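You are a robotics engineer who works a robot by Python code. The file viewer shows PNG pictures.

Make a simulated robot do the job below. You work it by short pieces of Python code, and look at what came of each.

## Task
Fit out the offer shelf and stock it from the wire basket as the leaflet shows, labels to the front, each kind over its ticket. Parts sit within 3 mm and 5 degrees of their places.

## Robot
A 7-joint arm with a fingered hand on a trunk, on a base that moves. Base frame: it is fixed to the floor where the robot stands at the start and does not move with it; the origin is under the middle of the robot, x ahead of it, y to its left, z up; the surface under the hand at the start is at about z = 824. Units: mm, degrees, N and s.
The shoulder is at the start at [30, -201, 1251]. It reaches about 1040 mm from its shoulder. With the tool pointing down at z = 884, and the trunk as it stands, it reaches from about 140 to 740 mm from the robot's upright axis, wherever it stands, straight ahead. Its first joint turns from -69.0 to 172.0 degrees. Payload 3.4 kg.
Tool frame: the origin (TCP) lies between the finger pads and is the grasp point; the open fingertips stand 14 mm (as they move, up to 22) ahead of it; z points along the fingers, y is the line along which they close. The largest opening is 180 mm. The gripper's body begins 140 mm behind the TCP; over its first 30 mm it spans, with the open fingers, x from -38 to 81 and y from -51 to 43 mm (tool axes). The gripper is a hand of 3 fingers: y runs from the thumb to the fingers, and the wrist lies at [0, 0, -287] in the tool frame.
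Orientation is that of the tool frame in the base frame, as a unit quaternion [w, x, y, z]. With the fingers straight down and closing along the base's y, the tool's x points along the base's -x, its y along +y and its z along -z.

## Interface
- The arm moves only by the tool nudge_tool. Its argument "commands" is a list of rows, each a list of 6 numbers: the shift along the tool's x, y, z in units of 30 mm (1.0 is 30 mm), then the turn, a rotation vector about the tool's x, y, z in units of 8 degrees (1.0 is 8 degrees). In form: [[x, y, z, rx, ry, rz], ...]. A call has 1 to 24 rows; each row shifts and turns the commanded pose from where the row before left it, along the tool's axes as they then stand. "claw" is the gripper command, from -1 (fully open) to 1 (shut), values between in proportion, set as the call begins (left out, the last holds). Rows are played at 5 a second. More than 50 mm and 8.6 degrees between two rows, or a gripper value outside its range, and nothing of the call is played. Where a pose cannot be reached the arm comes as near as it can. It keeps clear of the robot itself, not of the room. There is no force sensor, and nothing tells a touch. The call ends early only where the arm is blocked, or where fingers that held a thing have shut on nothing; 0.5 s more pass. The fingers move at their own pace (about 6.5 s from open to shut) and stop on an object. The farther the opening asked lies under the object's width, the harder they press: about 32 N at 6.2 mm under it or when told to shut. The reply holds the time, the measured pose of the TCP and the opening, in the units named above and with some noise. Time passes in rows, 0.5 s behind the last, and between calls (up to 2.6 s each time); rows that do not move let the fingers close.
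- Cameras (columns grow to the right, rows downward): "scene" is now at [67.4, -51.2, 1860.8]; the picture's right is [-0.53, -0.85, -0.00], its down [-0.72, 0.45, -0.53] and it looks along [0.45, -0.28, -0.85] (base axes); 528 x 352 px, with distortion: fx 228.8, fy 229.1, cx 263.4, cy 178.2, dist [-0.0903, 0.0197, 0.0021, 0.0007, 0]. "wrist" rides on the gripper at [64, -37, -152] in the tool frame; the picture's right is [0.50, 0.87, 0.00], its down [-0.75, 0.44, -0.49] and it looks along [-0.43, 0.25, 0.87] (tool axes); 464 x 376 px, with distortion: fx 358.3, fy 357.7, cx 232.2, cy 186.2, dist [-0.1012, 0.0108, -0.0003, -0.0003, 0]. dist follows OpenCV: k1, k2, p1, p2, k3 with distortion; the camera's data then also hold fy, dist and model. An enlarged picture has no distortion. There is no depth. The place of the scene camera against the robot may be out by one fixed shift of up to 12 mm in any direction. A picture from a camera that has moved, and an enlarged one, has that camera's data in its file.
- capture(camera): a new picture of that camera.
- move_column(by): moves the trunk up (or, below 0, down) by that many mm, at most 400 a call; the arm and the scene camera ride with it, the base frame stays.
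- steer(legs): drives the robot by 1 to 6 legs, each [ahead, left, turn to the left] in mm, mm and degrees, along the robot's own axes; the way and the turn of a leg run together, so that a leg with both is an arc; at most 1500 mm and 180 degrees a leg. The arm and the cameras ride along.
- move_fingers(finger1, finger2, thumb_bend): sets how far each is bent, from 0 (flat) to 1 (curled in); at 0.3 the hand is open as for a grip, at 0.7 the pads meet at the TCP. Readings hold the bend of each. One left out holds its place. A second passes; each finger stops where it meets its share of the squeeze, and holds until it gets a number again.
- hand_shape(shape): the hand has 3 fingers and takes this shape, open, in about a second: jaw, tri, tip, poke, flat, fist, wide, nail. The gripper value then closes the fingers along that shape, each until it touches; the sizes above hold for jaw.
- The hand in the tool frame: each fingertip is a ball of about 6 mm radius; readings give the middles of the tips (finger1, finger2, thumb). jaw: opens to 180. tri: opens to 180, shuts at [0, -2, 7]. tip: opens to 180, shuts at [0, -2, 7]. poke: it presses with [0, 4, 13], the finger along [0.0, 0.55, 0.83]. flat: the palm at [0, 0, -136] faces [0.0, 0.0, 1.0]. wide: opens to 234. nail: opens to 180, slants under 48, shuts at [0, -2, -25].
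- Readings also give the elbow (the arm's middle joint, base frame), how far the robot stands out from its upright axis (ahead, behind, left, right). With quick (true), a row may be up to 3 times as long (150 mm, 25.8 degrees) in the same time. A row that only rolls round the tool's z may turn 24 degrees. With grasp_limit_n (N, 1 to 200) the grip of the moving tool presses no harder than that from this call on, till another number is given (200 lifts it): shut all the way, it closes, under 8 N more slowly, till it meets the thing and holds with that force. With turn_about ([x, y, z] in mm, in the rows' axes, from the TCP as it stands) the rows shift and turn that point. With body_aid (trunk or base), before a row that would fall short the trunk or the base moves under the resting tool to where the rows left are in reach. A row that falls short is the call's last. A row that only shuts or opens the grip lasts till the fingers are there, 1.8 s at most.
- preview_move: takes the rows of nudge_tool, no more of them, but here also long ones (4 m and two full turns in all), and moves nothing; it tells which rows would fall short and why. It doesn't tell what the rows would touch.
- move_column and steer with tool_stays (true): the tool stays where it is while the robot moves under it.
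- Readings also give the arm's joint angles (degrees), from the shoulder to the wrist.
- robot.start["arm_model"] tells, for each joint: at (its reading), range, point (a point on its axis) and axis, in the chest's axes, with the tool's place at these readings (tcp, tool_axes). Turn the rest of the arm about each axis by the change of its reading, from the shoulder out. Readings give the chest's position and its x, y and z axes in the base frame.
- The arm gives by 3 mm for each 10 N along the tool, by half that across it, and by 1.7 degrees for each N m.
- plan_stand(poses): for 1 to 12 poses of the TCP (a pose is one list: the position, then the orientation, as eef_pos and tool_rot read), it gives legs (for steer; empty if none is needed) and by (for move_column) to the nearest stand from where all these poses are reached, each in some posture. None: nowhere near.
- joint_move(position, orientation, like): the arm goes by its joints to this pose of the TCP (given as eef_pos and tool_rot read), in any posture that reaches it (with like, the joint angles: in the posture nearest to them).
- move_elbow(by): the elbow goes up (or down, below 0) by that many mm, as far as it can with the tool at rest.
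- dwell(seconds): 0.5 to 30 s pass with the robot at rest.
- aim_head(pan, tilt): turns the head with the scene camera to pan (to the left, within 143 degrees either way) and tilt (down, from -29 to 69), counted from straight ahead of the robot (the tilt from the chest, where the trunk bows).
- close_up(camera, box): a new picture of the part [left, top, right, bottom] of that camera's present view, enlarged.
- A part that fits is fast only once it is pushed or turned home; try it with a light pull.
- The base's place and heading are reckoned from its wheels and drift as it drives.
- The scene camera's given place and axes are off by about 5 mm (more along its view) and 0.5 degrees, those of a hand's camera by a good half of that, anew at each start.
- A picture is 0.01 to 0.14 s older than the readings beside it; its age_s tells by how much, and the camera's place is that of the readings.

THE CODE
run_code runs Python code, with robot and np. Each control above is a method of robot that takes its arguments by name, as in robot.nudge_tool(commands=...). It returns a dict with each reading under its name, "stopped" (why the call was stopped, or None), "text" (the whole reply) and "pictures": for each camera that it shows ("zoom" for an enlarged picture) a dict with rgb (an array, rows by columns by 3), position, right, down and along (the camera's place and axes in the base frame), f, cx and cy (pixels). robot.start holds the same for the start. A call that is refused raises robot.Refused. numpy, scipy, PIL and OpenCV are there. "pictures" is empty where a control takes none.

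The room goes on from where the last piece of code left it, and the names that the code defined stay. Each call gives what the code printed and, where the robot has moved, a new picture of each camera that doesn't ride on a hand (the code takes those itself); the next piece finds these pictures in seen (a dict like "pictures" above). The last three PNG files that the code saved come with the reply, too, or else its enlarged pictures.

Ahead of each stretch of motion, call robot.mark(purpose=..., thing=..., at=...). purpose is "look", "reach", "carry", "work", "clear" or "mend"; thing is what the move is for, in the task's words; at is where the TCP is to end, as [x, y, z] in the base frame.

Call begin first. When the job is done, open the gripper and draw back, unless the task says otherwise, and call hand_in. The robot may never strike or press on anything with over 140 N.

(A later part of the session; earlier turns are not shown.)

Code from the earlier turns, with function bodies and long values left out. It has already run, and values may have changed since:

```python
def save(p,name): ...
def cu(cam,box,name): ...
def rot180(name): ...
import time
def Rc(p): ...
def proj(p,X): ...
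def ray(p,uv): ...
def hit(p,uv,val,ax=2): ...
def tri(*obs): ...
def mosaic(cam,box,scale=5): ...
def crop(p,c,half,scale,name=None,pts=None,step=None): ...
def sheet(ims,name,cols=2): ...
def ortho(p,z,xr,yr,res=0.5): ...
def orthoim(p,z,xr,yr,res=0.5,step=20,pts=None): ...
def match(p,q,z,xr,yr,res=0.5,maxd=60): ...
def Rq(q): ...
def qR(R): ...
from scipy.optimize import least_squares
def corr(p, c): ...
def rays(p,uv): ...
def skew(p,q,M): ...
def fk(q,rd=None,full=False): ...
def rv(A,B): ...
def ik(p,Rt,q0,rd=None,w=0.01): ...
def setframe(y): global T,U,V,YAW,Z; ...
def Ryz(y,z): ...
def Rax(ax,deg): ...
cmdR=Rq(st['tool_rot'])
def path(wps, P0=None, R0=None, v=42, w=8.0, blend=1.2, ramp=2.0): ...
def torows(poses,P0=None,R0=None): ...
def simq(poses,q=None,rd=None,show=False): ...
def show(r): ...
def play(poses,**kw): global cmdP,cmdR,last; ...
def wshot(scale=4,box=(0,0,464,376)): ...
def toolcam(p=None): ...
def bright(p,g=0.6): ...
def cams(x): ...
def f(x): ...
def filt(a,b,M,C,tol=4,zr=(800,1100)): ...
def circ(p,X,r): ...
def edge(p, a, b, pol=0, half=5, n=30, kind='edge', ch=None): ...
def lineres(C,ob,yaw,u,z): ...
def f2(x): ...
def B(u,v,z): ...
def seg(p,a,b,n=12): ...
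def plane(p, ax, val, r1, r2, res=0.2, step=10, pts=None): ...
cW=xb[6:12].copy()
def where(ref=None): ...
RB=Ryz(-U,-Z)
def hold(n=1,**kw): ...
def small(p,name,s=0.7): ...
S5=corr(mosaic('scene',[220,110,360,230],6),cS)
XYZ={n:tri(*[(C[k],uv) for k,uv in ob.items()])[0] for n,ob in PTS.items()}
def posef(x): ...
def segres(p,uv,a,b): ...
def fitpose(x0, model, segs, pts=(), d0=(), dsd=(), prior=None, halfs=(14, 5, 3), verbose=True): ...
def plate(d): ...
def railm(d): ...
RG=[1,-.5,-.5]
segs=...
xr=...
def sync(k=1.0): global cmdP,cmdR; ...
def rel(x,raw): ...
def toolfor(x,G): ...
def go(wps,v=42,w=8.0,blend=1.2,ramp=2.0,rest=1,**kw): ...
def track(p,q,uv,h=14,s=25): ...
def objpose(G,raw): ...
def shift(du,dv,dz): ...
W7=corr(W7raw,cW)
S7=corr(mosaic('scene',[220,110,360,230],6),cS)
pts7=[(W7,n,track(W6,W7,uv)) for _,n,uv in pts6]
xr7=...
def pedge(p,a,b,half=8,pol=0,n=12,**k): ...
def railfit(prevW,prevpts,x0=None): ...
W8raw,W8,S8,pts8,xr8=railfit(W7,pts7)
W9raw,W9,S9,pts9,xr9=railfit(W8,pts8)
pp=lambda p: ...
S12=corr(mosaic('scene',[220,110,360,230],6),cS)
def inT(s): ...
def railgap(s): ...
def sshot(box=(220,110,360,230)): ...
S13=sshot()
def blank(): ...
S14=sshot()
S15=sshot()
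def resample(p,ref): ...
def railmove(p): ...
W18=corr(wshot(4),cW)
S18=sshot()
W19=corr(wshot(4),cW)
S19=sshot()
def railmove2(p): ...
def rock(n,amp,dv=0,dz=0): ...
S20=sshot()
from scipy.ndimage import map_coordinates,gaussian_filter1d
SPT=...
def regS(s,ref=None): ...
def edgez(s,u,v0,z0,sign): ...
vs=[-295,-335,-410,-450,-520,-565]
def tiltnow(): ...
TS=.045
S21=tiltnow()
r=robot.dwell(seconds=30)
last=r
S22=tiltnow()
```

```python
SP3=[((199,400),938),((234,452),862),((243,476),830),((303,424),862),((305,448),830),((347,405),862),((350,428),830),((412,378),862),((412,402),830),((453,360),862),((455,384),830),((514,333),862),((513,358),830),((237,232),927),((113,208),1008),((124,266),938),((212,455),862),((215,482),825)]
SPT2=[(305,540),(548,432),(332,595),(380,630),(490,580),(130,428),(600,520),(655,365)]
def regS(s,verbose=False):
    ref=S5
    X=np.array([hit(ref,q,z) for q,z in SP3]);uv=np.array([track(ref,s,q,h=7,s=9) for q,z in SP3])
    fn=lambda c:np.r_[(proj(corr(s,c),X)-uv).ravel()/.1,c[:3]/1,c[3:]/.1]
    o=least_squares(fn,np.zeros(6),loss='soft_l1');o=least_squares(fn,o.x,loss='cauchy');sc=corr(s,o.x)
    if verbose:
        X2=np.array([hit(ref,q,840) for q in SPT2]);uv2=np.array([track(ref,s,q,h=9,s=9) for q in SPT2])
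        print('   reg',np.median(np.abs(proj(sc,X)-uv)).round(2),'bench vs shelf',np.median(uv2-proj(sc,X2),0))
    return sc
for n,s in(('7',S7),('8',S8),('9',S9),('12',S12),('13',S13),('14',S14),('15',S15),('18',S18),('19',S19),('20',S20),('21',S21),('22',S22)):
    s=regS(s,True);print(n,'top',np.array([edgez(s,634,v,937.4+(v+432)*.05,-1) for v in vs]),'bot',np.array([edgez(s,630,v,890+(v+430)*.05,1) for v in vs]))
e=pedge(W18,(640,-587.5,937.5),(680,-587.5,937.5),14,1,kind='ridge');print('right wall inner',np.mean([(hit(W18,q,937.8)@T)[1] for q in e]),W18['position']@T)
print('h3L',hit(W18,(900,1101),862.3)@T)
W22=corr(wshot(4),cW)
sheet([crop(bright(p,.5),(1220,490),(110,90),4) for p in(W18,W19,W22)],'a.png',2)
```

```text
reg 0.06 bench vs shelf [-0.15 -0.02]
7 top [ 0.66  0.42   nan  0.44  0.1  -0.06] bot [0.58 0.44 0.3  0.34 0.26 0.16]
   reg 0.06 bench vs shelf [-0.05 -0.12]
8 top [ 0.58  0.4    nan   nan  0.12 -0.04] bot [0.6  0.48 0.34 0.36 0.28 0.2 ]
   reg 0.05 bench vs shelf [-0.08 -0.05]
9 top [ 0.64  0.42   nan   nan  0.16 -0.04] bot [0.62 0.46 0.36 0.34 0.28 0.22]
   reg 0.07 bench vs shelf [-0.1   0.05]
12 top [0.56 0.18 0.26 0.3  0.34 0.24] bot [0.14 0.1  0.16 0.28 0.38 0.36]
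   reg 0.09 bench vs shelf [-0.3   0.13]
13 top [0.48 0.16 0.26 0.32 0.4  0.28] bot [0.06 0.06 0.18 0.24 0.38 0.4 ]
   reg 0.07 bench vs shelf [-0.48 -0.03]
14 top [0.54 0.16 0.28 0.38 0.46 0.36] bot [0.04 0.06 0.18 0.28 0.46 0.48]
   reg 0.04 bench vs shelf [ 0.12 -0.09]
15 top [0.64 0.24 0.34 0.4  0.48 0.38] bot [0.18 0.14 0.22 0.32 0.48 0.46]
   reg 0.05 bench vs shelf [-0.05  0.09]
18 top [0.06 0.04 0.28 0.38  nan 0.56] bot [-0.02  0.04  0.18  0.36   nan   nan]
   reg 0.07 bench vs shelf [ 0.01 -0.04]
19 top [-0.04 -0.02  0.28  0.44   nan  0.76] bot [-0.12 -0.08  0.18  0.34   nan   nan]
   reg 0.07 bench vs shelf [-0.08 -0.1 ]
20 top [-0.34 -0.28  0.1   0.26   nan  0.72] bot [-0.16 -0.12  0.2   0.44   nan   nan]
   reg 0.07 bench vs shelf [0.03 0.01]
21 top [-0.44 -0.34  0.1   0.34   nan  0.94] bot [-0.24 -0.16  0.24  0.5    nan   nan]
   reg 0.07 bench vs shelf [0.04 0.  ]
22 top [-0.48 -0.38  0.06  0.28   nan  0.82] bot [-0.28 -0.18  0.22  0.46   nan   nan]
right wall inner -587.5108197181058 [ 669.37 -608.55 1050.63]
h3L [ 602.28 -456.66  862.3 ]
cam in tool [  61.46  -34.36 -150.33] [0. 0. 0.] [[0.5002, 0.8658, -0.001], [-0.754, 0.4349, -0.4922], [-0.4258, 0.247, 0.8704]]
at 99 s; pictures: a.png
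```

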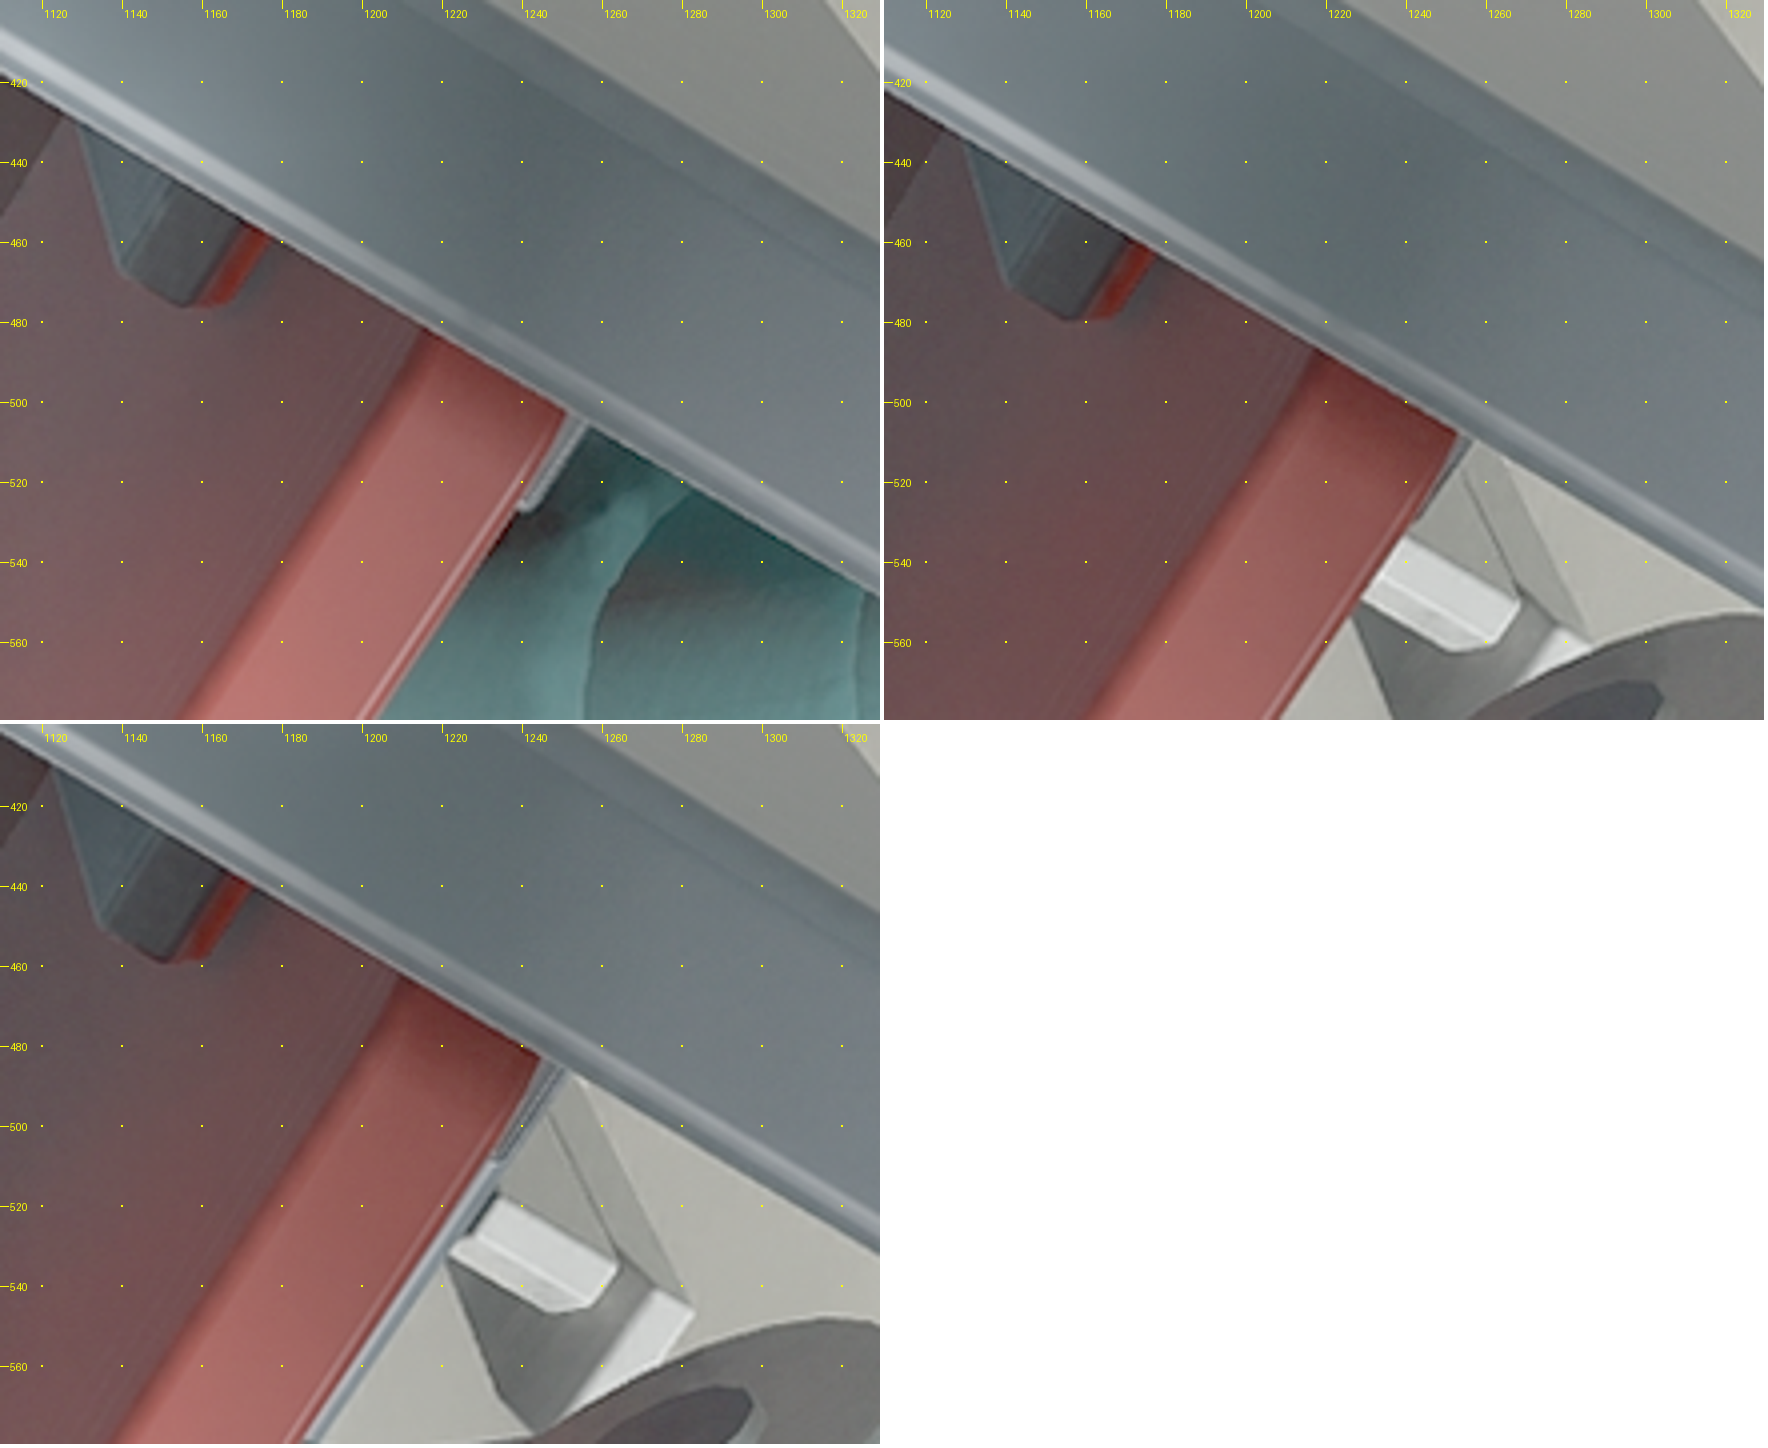

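```python
robot.mark(purpose='mend',thing='red front rail',at=shift(-1,0,-8).tolist())
r=go([(shift(-1,0,-7),None)],v=3,ramp=1);where(RB);S23=tiltnow()
r=play([(shift(0,0,-1.2*(i+1)/48),cmdR) for i in range(48)]);where(RB);S24=tiltnow()
crop(bright(S24,.7),(380,320),(195,135),1.5,'a.png')
```

```text
t 99.9 stop None pos [ 574.8 -606.5  900.8] err [ 2.59 -0.2  -0.2 ] rot err(tool) [-0.08 -0.08 -0.15] width 2.1
  bend [0.7, 0.71, 0.69] tips [[2.9, 4.2, 7.4], [-1.6, 4.3, 5.8], [0.5, -5.9, 6.3]] q [-61.1, 125.0, 18.1, 53.2, -44.7, 64.1, -16.9] elbow [249.2, -509.5, 1326.8] base [0.0, -2.1, 0.2] chest [12.7, -11.2, 1250.6]
TCP uvz [ 631.43 -545.84  899.71] minus cmd [ 1.43  0.16 -1.29] rot vs ref [-0.03 -0.08 -0.15]
t 99.9 top [0.18 0.02 0.1  0.1   nan 0.04] bot [0.36 0.26 0.28 0.36  nan  nan] end diff 14.127278614796412 centre 0.08268495614559093
t 109.6 stop None pos [ 574.9 -606.5  900.8] err [ 2.69 -0.2   1.  ] rot err(tool) [-0.08 -0.08 -0.15] width 2.1
  bend [0.7, 0.71, 0.69] tips [[2.9, 4.2, 7.4], [-1.6, 4.3, 5.8], [0.5, -5.9, 6.3]] q [-61.3, 125.0, 18.1, 53.0, -44.5, 64.3, -17.1] elbow [251.1, -511.7, 1326.0] base [0.0, -2.1, 0.2] chest [12.6, -10.8, 1250.5]
TCP uvz [ 631.51 -545.92  899.69] minus cmd [ 1.51  0.08 -0.11] rot vs ref [-0.1  -0.11 -0.13]
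t 109.6 top [0.36 0.22 0.2  0.2   nan 0.06] bot [0.44 0.34 0.34 0.32  nan  nan] end diff 14.332144816730114 centre 0.19020912974567303
at 110 s; pictures: scene, a.png
```

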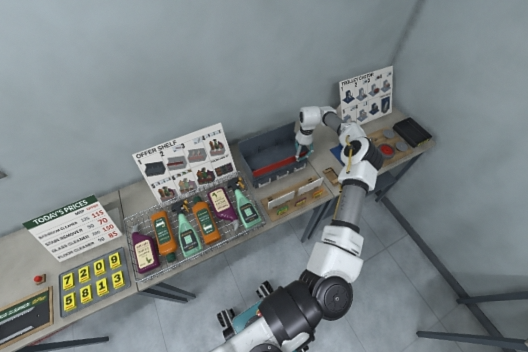

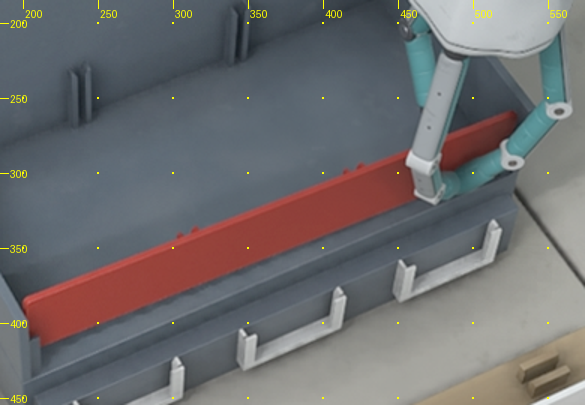

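```python
robot.mark(purpose='mend',thing='red front rail',at=B(631,-428,955).tolist())
r=hold(1,claw=0.68)
r=go([(B(630.6,-546,925),None),(B(630.6,-535,957),None),(B(630.6,-428,957),None)],v=35,blend=0.8,ramp=1.5)
S25=tiltnow()
t=time.time();r=robot.dwell(seconds=15);last=r;print(time.time()-t)
S26=tiltnow()
crop(bright(S26,.7),(380,320),(195,135),2,'a.png')
```

```text
t 111.2 stop None pos [ 572.8 -607.   902.2] err [ 0.59 -0.7   2.4 ] rot err(tool) [-0.09 -0.08 -0.23] width 27.5
  bend [0.63, 0.64, 0.64] tips [[18.6, 11.8, 6.6], [-17.9, 9.9, 6.8], [-0.1, -21.0, 7.7]] q [-61.5, 125.0, 18.2, 52.8, -44.4, 64.3, -17.3] elbow [246.5, -510.5, 1324.6] base [0.0, -2.1, 0.2] chest [14.2, -8.9, 1250.4]
t 113.0 stop None pos [ 584.5 -488.2  959.4] err [-0.11  0.75  2.4 ] rot err(tool) [ 0.    0.   -0.15] width 27.4
  bend [0.63, 0.64, 0.64] tips [[18.0, 10.9, 6.9], [-17.9, 9.9, 6.8], [-0.3, -20.7, 7.1]] q [-49.9, 130.1, 17.2, 69.3, -49.8, 64.4, -0.1] elbow [249.5, -491.7, 1384.9] base [0.0, -2.1, 0.2] chest [13.7, -6.9, 1250.3]
t 113.0 top [0.32 0.16  nan  nan 0.22 0.12] bot [0.28 0.22 0.24 0.28 0.34 0.28] end diff 14.16449422471112 centre 0.2045012250565196
13.634835243225098
t 128.0 top [0.36 0.2   nan  nan 0.2  0.1 ] bot [0.34 0.22 0.2  0.28 0.3  0.26] end diff 14.243995799789802 centre 0.2141827091307145
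at 128 s; pictures: scene, a.png
```

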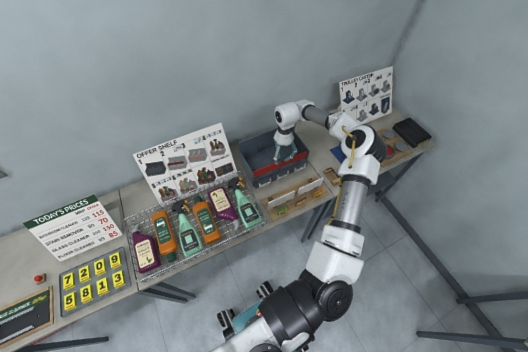

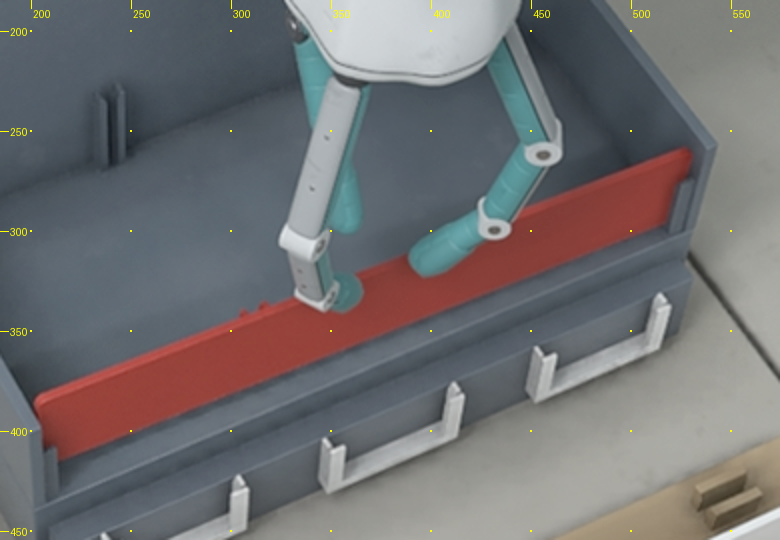

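```python
W26raw=wshot(6);W26=corr(W26raw,cW)
W26s=resample(W26,W7)
Rm,t_=posef(xr7);m_=railm(xr7[6:])
pn=[]
for _,n,uv in pts7[:4]:
    q=proj(W26s,t_+Rm@np.array(m_[n]))[0];pn.append((n,q))
print(pn)
b=bright(W26,.55)
sheet([crop(b,proj(W26,t_+Rm@np.array(m_[n]))[0],(75,66),3,pts=proj(W26,t_+Rm@np.array(m_[n]))) for n in('ribLL','ribLR','ribRL','ribRR','bLt','bLd')]+[crop(b,proj(W26,XYZ[n])[0],(75,66),3,pts=proj(W26,XYZ[n])) for n in('slotB top FR','side top FR')],'a.png',4)
```

```text
cam in tool [  63.75  -36.59 -151.34] [0. 0. 0.] [[0.4998, 0.8662, 0.0007], [-0.7542, 0.4359, -0.491], [-0.4256, 0.2449, 0.8711]]
[('ribLL', array([776.68, 871.98])), ('ribLR', array([812.82, 809.73])), ('ribRL', array([1165.2 ,  202.86])), ('ribRR', array([1220.9 ,  106.93]))]
at 128 s; pictures: a.png
```

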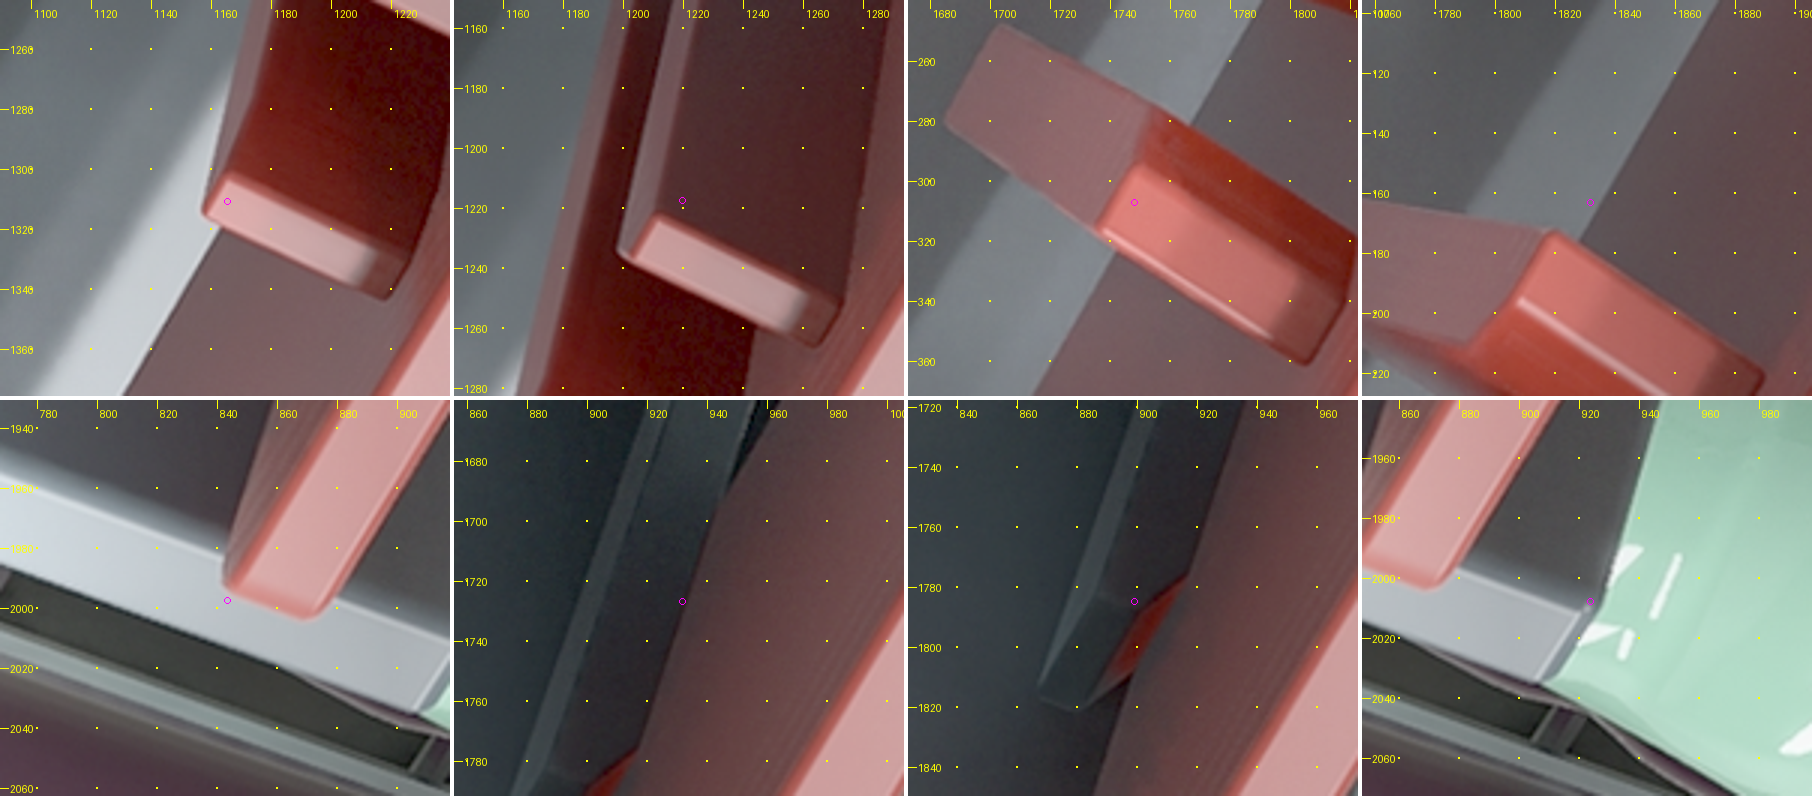

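```python
pn=[(W26,'ribLL',(1157,1314.5)),(W26,'ribLR',(1211,1221.3)),(W26,'ribRL',(1735.5,317)),(W26,'ribRR',(1819.3,171.7))]
S26r=regS(S26)
for sg in([(W26,)+s[1:] for s in segs[:4]],[(W26,)+s[1:] for s in segs[:4]]+[(S26r,'bLt','bRt',.75,.97,RG,2),(S26r,'bLt','bRt',.03,.25,RG,2),(S26r,'fLd','fRd',.06,.94,RG,2)]):
    x,w=fitpose(xr7[:6],railm,sg,pn,xr[6:],[.1]*5,halfs=(12,6,3),prior=[5,5,5,3,1,2])
    print({k:(w[k]@T).round(1).tolist() for k in w if k[0]=='f'})
print('wall corner',hit(W26,(920,2013),937.8)@T,'slot rib',hit(W26,(897,1787),913.9)@T)
small(bright(W26,.6),'a.png',0.45)
```

```text
pose [ 632.37 -431.37  935.14    2.63    0.06    0.15] dims [311.71   4.03  46.62   8.93  -5.34] sd [0.1  0.07 0.39 0.42 0.14 0.08]
   [('fLt-fRt', 12, [0.4, -0.0]), ('fLt-fRt', 12, [-0.2, -0.2]), ('bLd-bRd', 12, [0.0, 0.0]), ('bLd-bRd', 11, [-0.2, 0.0])] [[0.1, -0.1], [-0.1, 0.3], [0.2, -1.4], [-0.5, 0.5]]
{'fLt': [630.0, -275.7, 942.3], 'fLd': [629.9, -273.6, 895.7], 'fRt': [630.8, -587.1, 928.0], 'fRd': [630.7, -584.9, 881.4]}
pose [ 632.44 -431.39  935.37    2.55    0.12    0.16] dims [311.71   4.06  46.61   8.89  -5.4 ] sd [0.07 0.05 0.22 0.2  0.13 0.04]
   [('fLt-fRt', 12, [0.7, 0.2]), ('fLt-fRt', 12, [-0.2, -0.2]), ('bLd-bRd', 12, [0.0, 0.0]), ('bLd-bRd', 11, [-0.2, 0.0]), ('bLt-bRt', 12, [-0.7, -0.2]), ('bLt-bRt', 12, [-1.5, -1.3]), ('fLd-fRd', 12, [-1.0, -0.2])] [[-0.0, 0.1], [-0.3, 0.5], [0.3, -1.5], [-0.3, 0.2]]
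{'fLt': [630.0, -275.7, 942.3], 'fLd': [629.9, -273.6, 895.7], 'fRt': [630.9, -587.1, 928.4], 'fRd': [630.7, -585.0, 881.9]}
wall corner [ 623.62 -272.14  937.8 ] slot rib [ 636.06 -279.92  913.9 ]
at 128 s; pictures: a.png
```

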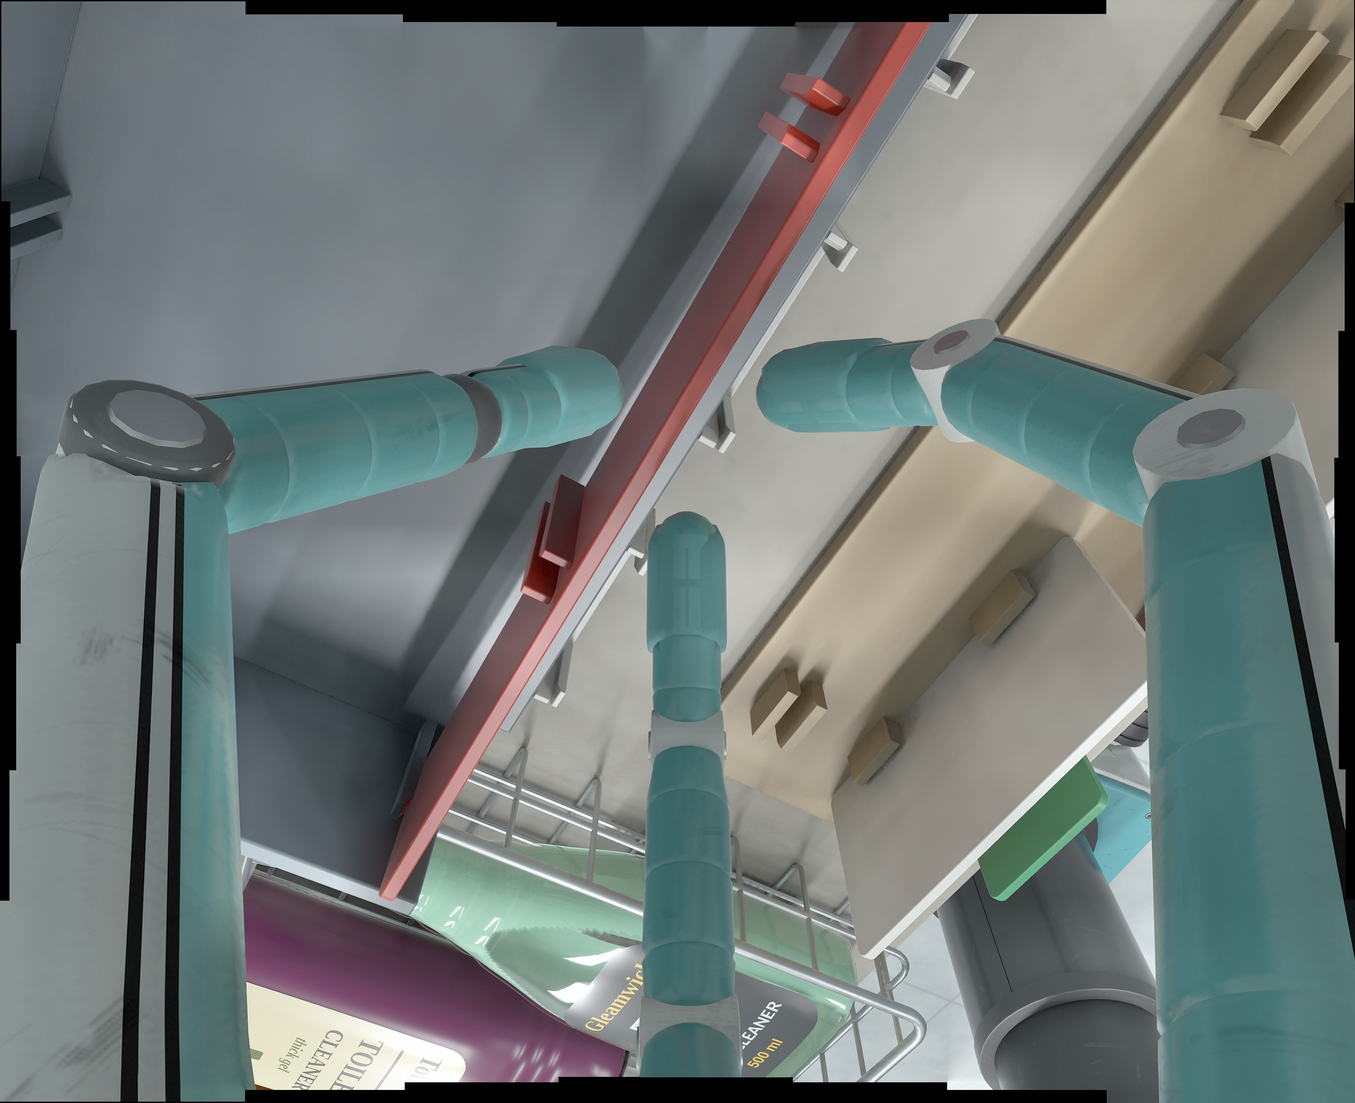

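```python
where(RB)
robot.mark(purpose='mend',thing='red front rail',at=B(631,-430,928).tolist())
r=go([(B(630.6,-431,909),None)],v=20,ramp=1.5,rest=0)
r=hold(1,claw=1);where(RB)
r=go([(shift(0,0,19),None)],v=3,ramp=1);where(RB)
S27=tiltnow();print(railgap(S27))
crop(bright(S27,.7),(380,320),(195,135),2,'a.png')
```

```text
TCP uvz [ 630.19 -427.26  958.79] minus cmd [-0.41  0.74  1.79] rot vs ref [-0.03 -0.06 -0.22]
t 129.1 stop None pos [ 586.4 -490.9  912.1] err [2.09 1.03 3.1 ] rot err(tool) [-0.09 -0.08 -0.23] width 27.4
  bend [0.63, 0.64, 0.64] tips [[18.0, 10.9, 6.9], [-17.9, 9.9, 6.8], [-0.3, -20.7, 7.1]] q [-55.3, 130.1, 17.6, 68.4, -48.9, 59.9, -1.0] elbow [259.7, -489.6, 1363.6] base [0.0, -2.1, 0.2] chest [13.9, -7.1, 1250.3]
t 131.0 stop None pos [ 585.2 -491.7  910.4] err [0.89 0.23 1.4 ] rot err(tool) [-0.09 -0.08 -0.23] width 3.2
  bend [0.71, 0.7, 0.72] tips [[2.4, 5.3, 5.8], [-3.9, 4.7, 6.2], [0.3, -4.6, 6.6]] q [-55.4, 130.0, 17.6, 68.4, -49.0, 59.7, -1.0] elbow [259.7, -489.6, 1363.6] base [0.0, -2.1, 0.2] chest [14.4, -9.1, 1251.5]
TCP uvz [ 630.61 -430.07  909.67] minus cmd [0.01 0.93 0.67] rot vs ref [-0.05 -0.12 -0.23]
t 133.0 stop None pos [ 584.4 -491.5  914.2] err [  0.09   0.43 -13.8 ] rot err(tool) [-0.58 -0.21 -0.31] width 2.3
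  bend [0.71, 0.71, 0.69] tips [[3.4, 3.9, 5.9], [-4.1, 3.9, 6.2], [0.3, -7.9, 7.3]] q [-53.7, 129.9, 16.9, 69.6, -49.4, 60.5, -0.5] elbow [258.4, -491.8, 1370.6] base [0.1, -2.0, 0.2] chest [19.0, -10.9, 1250.3]
TCP uvz [ 630.58 -431.51  914.34] minus cmd [ -0.02  -0.51 -13.66] rot vs ref [-0.58 -0.05 -0.37]
t 133.0 top [0.16 0.1   nan 0.44 0.54 0.54] bot [ 0.02  0.06 -0.4    nan  0.44  0.46] end diff 13.496993880957287 centre 0.35077878731202583
[18.37 13.33 11.6   6.39]
at 133 s; pictures: scene, a.png
```

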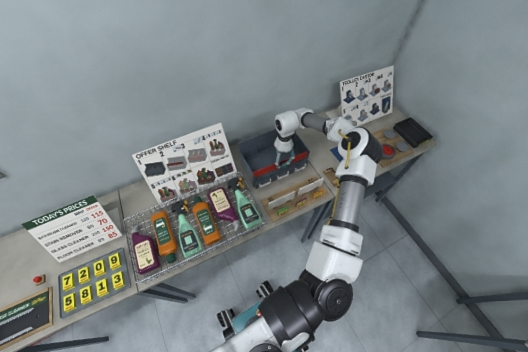

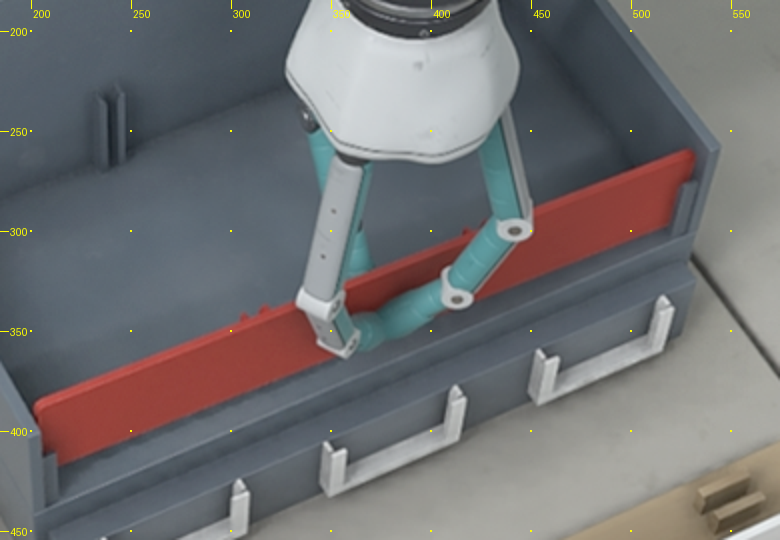

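```python
robot.mark(purpose='work',thing='red front rail',at=B(631,-430,903).tolist())
r=go([(shift(0,0,-20),None,7),(shift(0,0,-36),None,2.5)],ramp=1,blend=.5);where(RB)
S28=tiltnow();print(railgap(S28))
crop(bright(S28,.7),(380,320),(195,135),2,'a.png')
```

```text
t 135.4 stop None pos [ 586.7 -490.8  910.6] err [ 2.39  1.13 18.6 ] rot err(tool) [ 0.4  -0.1  -0.07] width 5.2
  bend [0.7, 0.71, 0.74] tips [[3.2, 6.4, 6.4], [-1.9, 5.6, 4.5], [0.1, -4.4, 4.4]] q [-56.8, 130.6, 17.8, 66.9, -47.8, 59.3, -1.8] elbow [264.1, -489.1, 1360.1] base [0.0, -2.1, 0.2] chest [9.3, -4.5, 1251.3]
TCP uvz [ 632.56 -430.54  909.13] minus cmd [ 1.96  0.46 17.13] rot vs ref [ 0.41  0.01 -0.05]
t 135.4 top [-0.18 -0.22   nan  0.16  0.32  0.34] bot [-0.02 -0.02   nan   nan  0.5   0.6 ] end diff 13.335121824588068 centre 0.07722232523179988
[18.14 13.57 13.68  6.84]
at 135 s; pictures: scene, a.png
```

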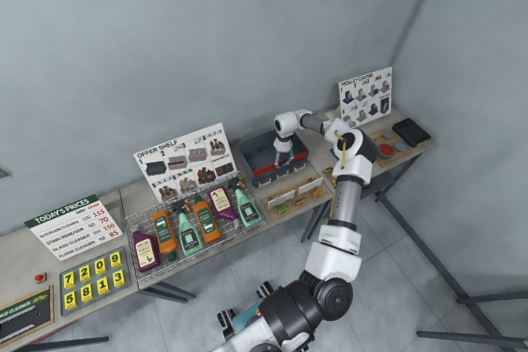

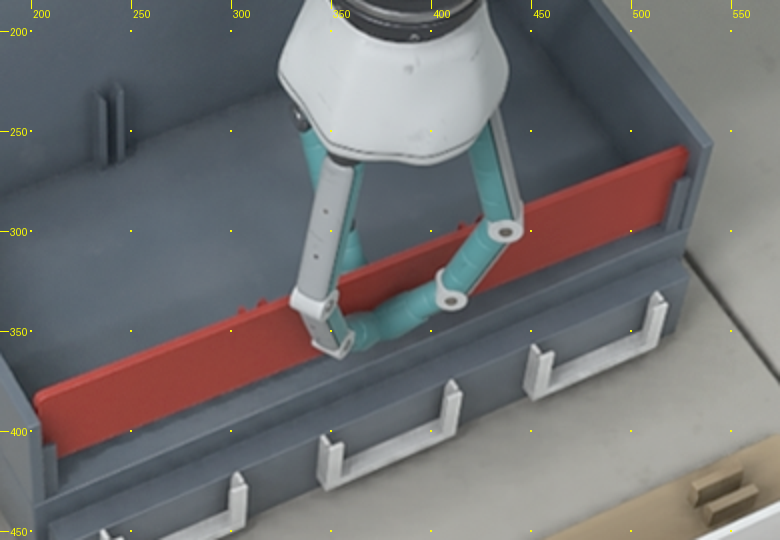

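```python
robot.mark(purpose='mend',thing='red front rail',at=B(631,-430,909).tolist())
ps=[(shift(0,0,6),cmdR),(shift(0,0,12),cmdR)]+[(shift(0,0,17+5*np.sin(2*np.pi*i/6)),cmdR) for i in range(46)]
t=time.time();r=play(ps);print(time.time()-t);where(RB)
S29=tiltnow()
crop(bright(S29,.7),(380,320),(195,135),1.5,'a.png')
```

```text
t 145.5 stop None pos [ 585.5 -492.3  912.3] err [ 1.19 -0.37  3.3 ] rot err(tool) [-0.16  0.01 -0.15] width 4.9
  bend [0.7, 0.71, 0.69] tips [[2.6, 5.2, 5.6], [-3.5, 4.7, 5.2], [0.2, -4.6, 4.7]] q [-55.4, 130.0, 17.9, 68.3, -49.2, 60.0, -0.8] elbow [260.6, -490.6, 1361.9] base [0.1, -2.2, 0.2] chest [14.7, -8.6, 1250.6]
18.434866905212402
TCP uvz [ 631.42 -430.63  911.07] minus cmd [0.82 0.37 2.07] rot vs ref [-0.06 -0.03 -0.23]
t 145.5 top [ 0.02 -0.02   nan  0.3   0.44  0.42] bot [0.18 0.14  nan  nan 0.58 0.68] end diff 13.472927127758721 centre 0.22654737622369076
at 146 s; pictures: scene, a.png
```

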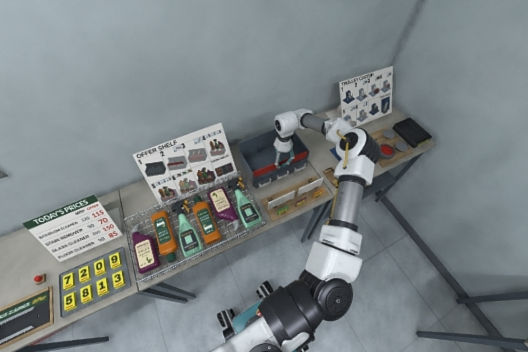

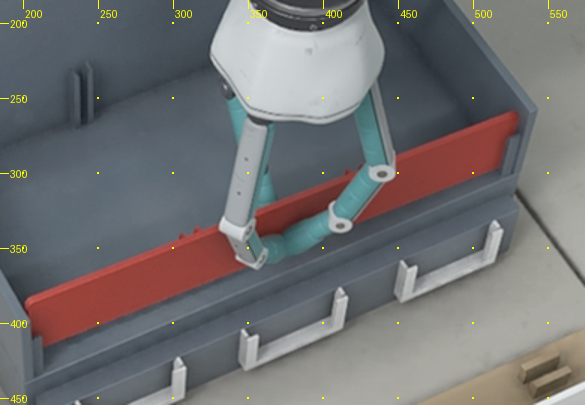

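```python
for i in range(2):
    r=hold(1,claw=0.82);S30=tiltnow()
    r=hold(1,claw=1);S30=tiltnow()
crop(bright(S30,.7),(380,320),(195,135),1.5,'a.png')
```

```text
t 147.1 stop None pos [ 584.7 -490.8  911.9] err [0.39 1.13 2.9 ] rot err(tool) [ 0.    0.   -0.23] width 15.4
  bend [0.67, 0.67, 0.66] tips [[11.5, 7.8, 6.7], [-11.0, 8.5, 6.9], [-0.6, -13.9, 6.9]] q [-55.4, 129.9, 17.9, 68.5, -49.3, 59.8, -0.8] elbow [262.2, -489.6, 1363.3] base [0.0, -2.1, 0.2] chest [13.3, -7.6, 1251.6]
t 147.1 top [0.2  0.14  nan 0.46 0.72 0.54] bot [0.12 0.12  nan  nan 0.5  0.54] end diff 13.459042462451853 centre 0.40641386982634564
t 148.6 stop None pos [ 585.1 -490.7  910.4] err [0.79 1.23 1.4 ] rot err(tool) [-0.16  0.01 -0.23] width 3.6
  bend [0.7, 0.7, 0.69] tips [[2.8, 4.9, 6.9], [-4.0, 5.3, 5.7], [0.7, -6.8, 6.7]] q [-55.6, 129.9, 17.9, 68.4, -49.2, 59.8, -0.8] elbow [262.2, -489.6, 1363.3] base [0.0, -2.1, 0.2] chest [13.9, -7.9, 1251.4]
t 148.6 top [-0.34 -0.3    nan  0.26  0.54  0.58] bot [-0.16 -0.08   nan   nan  0.64  0.8 ] end diff 12.8581835712972 centre 0.1366363804885603
t 150.0 stop None pos [ 585.1 -490.9  912.1] err [0.79 1.03 3.1 ] rot err(tool) [ 0.    0.   -0.23] width 17.5
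  bend [0.66, 0.67, 0.66] tips [[12.9, 7.6, 6.2], [-12.0, 7.0, 7.5], [0.0, -14.8, 7.3]] q [-55.4, 129.9, 17.9, 68.5, -49.3, 59.8, -0.8] elbow [262.2, -489.6, 1363.3] base [0.0, -2.1, 0.2] chest [13.2, -7.0, 1250.9]
t 150.0 top [-0.1  -0.08  0.24  0.44  0.82  0.72] bot [-0.14 -0.08   nan   nan  0.62  0.72] end diff 12.904950264389106 centre 0.3430316499300016
t 152.1 stop None pos [ 584.9 -491.7  911.4] err [0.59 0.23 2.4 ] rot err(tool) [-0.25 -0.07 -0.23] width 4.8
  bend [0.71, 0.7, 0.69] tips [[2.6, 3.9, 6.3], [-4.4, 4.1, 5.5], [-0.1, -6.1, 6.6]] q [-55.5, 130.0, 17.9, 68.5, -49.3, 59.9, -0.8] elbow [260.5, -490.2, 1363.1] base [0.0, -2.1, 0.2] chest [14.3, -8.6, 1252.0]
t 152.1 top [-0.7  -0.54   nan  0.32  0.78  0.94] bot [-0.46 -0.3    nan   nan  0.92  1.1 ] end diff 12.033087335436647 centre 0.14070276283604408
at 152 s; pictures: scene, a.png
```

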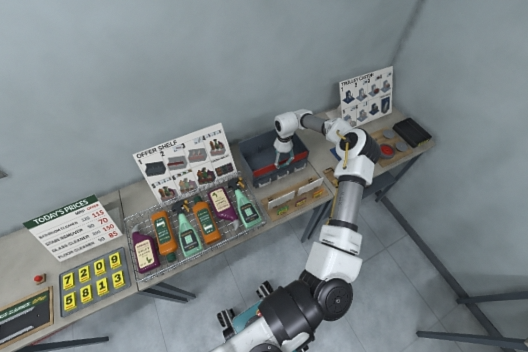

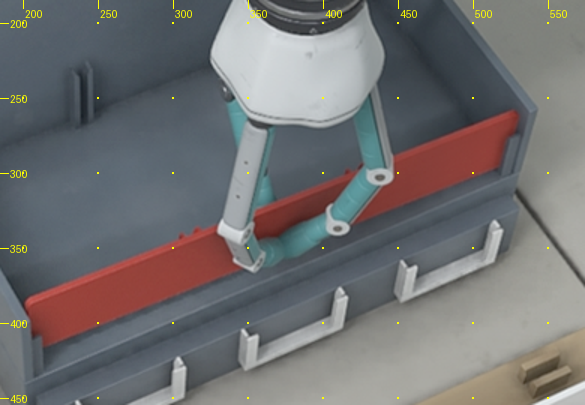

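```python
def tiltnow():
    global TS
    s0=sshot((225,140,330,205));
    s0=resample(s0,S5);s=regS(s0)
    a=np.array([edgez(s,634,v,937.4+(v+432)*TS,-1) for v in vs]);ok=~np.isnan(a)
    k=np.polyfit(np.array(vs)[ok]+430,a[ok],1) if ok.sum()>2 else [np.nan]*2
    d=(TS+k[0])*312;print('t',last['time_s'],'top',a,'end diff %.2f centre %.2f'%(d,k[1]))
    if not np.isnan(d): TS=d/312
    return s0,d,k[1]
def quiet(**kw):
    global last
    last=robot.nudge_tool(commands=[[0]*6],**kw);return last
for i in range(6):
    r=quiet(claw=0.86);S30,d,c=tiltnow()
    if np.isnan(d) or abs(c)>1.5: break
    r=quiet(claw=1);S30,d,c=tiltnow()
    if np.isnan(d) or abs(c)>1.5: break
show(r)
crop(bright(S30,.7),(380,320),(195,135),2,'a.png')
```

```text
t 154.2 top [-0.16 -0.08  0.38  0.44  0.74  1.  ] end diff 12.70 centre 0.39
t 155.6 top [0.36 0.32  nan 0.28 0.32 0.42] end diff 12.66 centre 0.34
t 157.4 top [0.48 0.4  0.48 0.38 0.36 0.44] end diff 12.72 centre 0.42
t 158.6 top [0.38 0.3   nan 0.3  0.34 0.4 ] end diff 12.69 centre 0.34
t 159.3 top [0.58 0.48  nan 0.42 0.4  0.46] end diff 12.83 centre 0.47
t 160.0 top [0.28 0.24  nan 0.32 0.38 0.5 ] end diff 12.58 centre 0.34
t 160.7 top [0.48 0.42 0.56 0.4  0.44 0.5 ] end diff 12.57 centre 0.47
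t 161.5 top [0.38 0.32  nan 0.3  0.32 0.38] end diff 12.58 centre 0.34
t 162.3 top [0.42 0.34  nan 0.3  0.32 0.36] end diff 12.64 centre 0.35
t 163.2 top [0.34 0.26  nan 0.26 0.28 0.38] end diff 12.60 centre 0.30
t 163.9 top [0.46 0.4   nan 0.34 0.34 0.4 ] end diff 12.69 centre 0.39
t 164.6 top [0.38 0.32  nan 0.32 0.36 0.42] end diff 12.64 centre 0.36
t 164.6 stop None pos [ 583.6 -489.4  912. ] err [-0.71  2.53  3.  ] rot err(tool) [-0.32  0.02 -0.23] width 11.6
  bend [0.71, 0.7, 0.67] tips [[1.0, 3.0, 6.4], [-5.9, 2.7, 5.3], [-0.4, -6.7, 3.3]] q [-55.6, 130.0, 17.9, 68.4, -49.1, 60.0, -1.0] elbow [260.0, -491.5, 1362.6] base [-0.1, -2.1, 0.2] chest [13.4, -7.2, 1252.5]
at 165 s; pictures: scene, a.png
```

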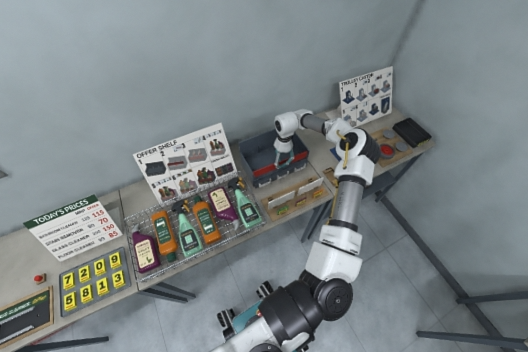

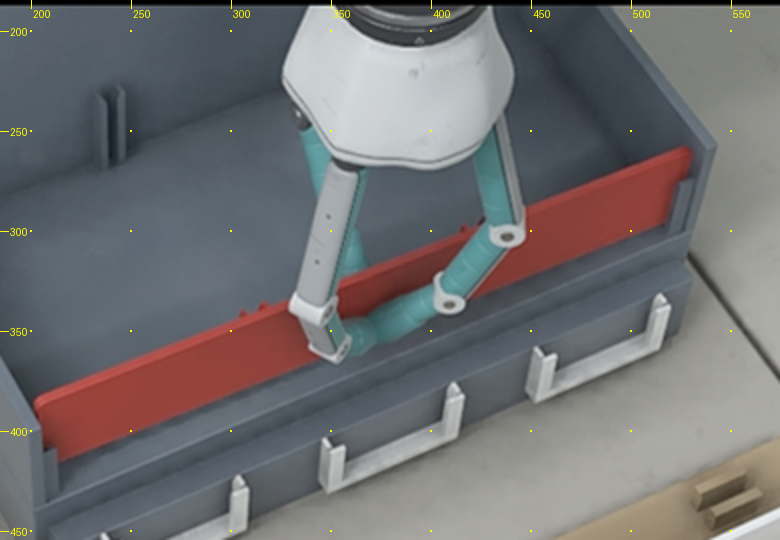

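```python
def tiltnow():
    global TS
    s0=sshot();s=regS(s0)
    a=np.array([edgez(s,634,v,937.4+(v+432)*TS,-1) for v in vs]);ok=~np.isnan(a);b=np.array([edgez(s,630,v,890+(v+430)*TS,1) for v in vs])
    k=np.polyfit(np.array(vs)[ok]+430,a[ok],1) if ok.sum()>2 else [np.nan]*2
    d=(TS+k[0])*312;print('t',last['time_s'],'top',a,'bot',b,'end diff %.2f centre %.2f'%(d,k[1]))
    return s0,d,k[1]
TS=.04
for i in range(2): S31,d,c=tiltnow()
W31raw=wshot(4);W31=corr(W31raw,cW);x26=x.copy()
Rm,t_=posef(x26);m_=railm(x26[6:]);b=bright(W31,.55)
sheet([crop(b,proj(W31,t_+Rm@np.array(m_[n]))[0],(75,66),3,pts=proj(W31,t_+Rm@np.array(m_[n]))) for n in('ribLL','ribLR','ribRL','ribRR','bLd')]+[crop(b,proj(W31,XYZ[n])[0],(75,66),3,pts=proj(W31,XYZ[n])) for n in('slotB top FR','card BL')]+[crop(b,(1030,680),(225,198),1)],'a.png',4)
print(last['text'])
```

```text
t 164.6 top [0.28 0.18  nan 0.32 0.32 0.24] bot [0.36 0.32  nan  nan 0.52 0.48] end diff 12.43 centre 0.27
t 164.6 top [0.3  0.18  nan 0.34 0.32 0.24] bot [0.4  0.3   nan  nan 0.5  0.46] end diff 12.44 centre 0.28
cam in tool [  65.8   -36.04 -150.79] [0. 0. 0.] [[0.5007, 0.8656, 0.0032], [-0.7526, 0.4372, -0.4925], [-0.4277, 0.2441, 0.8703]]
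time_s: 164.6
eef_pos: [583.6, -489.4, 912.0]
tool_rot: [-0.002, -0.672, 0.74, 0.002]
width: 11.6
shape: jaw
bend: [0.71, 0.7, 0.67]
fingertips: [[1.0, 3.0, 6.4], [-5.9, 2.7, 5.3], [-0.4, -6.7, 3.3]]
joint angles: [-55.6, 130.0, 17.9, 68.4, -49.1, 60.0, -1.0]
elbow: [260.0, -491.5, 1362.6]
joints allow a turn about the tool's z of: [190.0, -170.0]
trunk travel left (down, up): [-358.0, 185.0]
robot x, y, heading: [-0.1, -2.1, 0.2]
stands out: [653.0, 256.0, 239.0, 604.0]
chest position: [13.4, -7.2, 1252.5]
chest axes: [[0.9994, 0.0002, -0.035], [0.0, 1.0, 0.0058], [0.035, -0.0058, 0.9994]]
head pan, tilt: [-32.1, 57.8]
at 165 s; pictures: a.png
```

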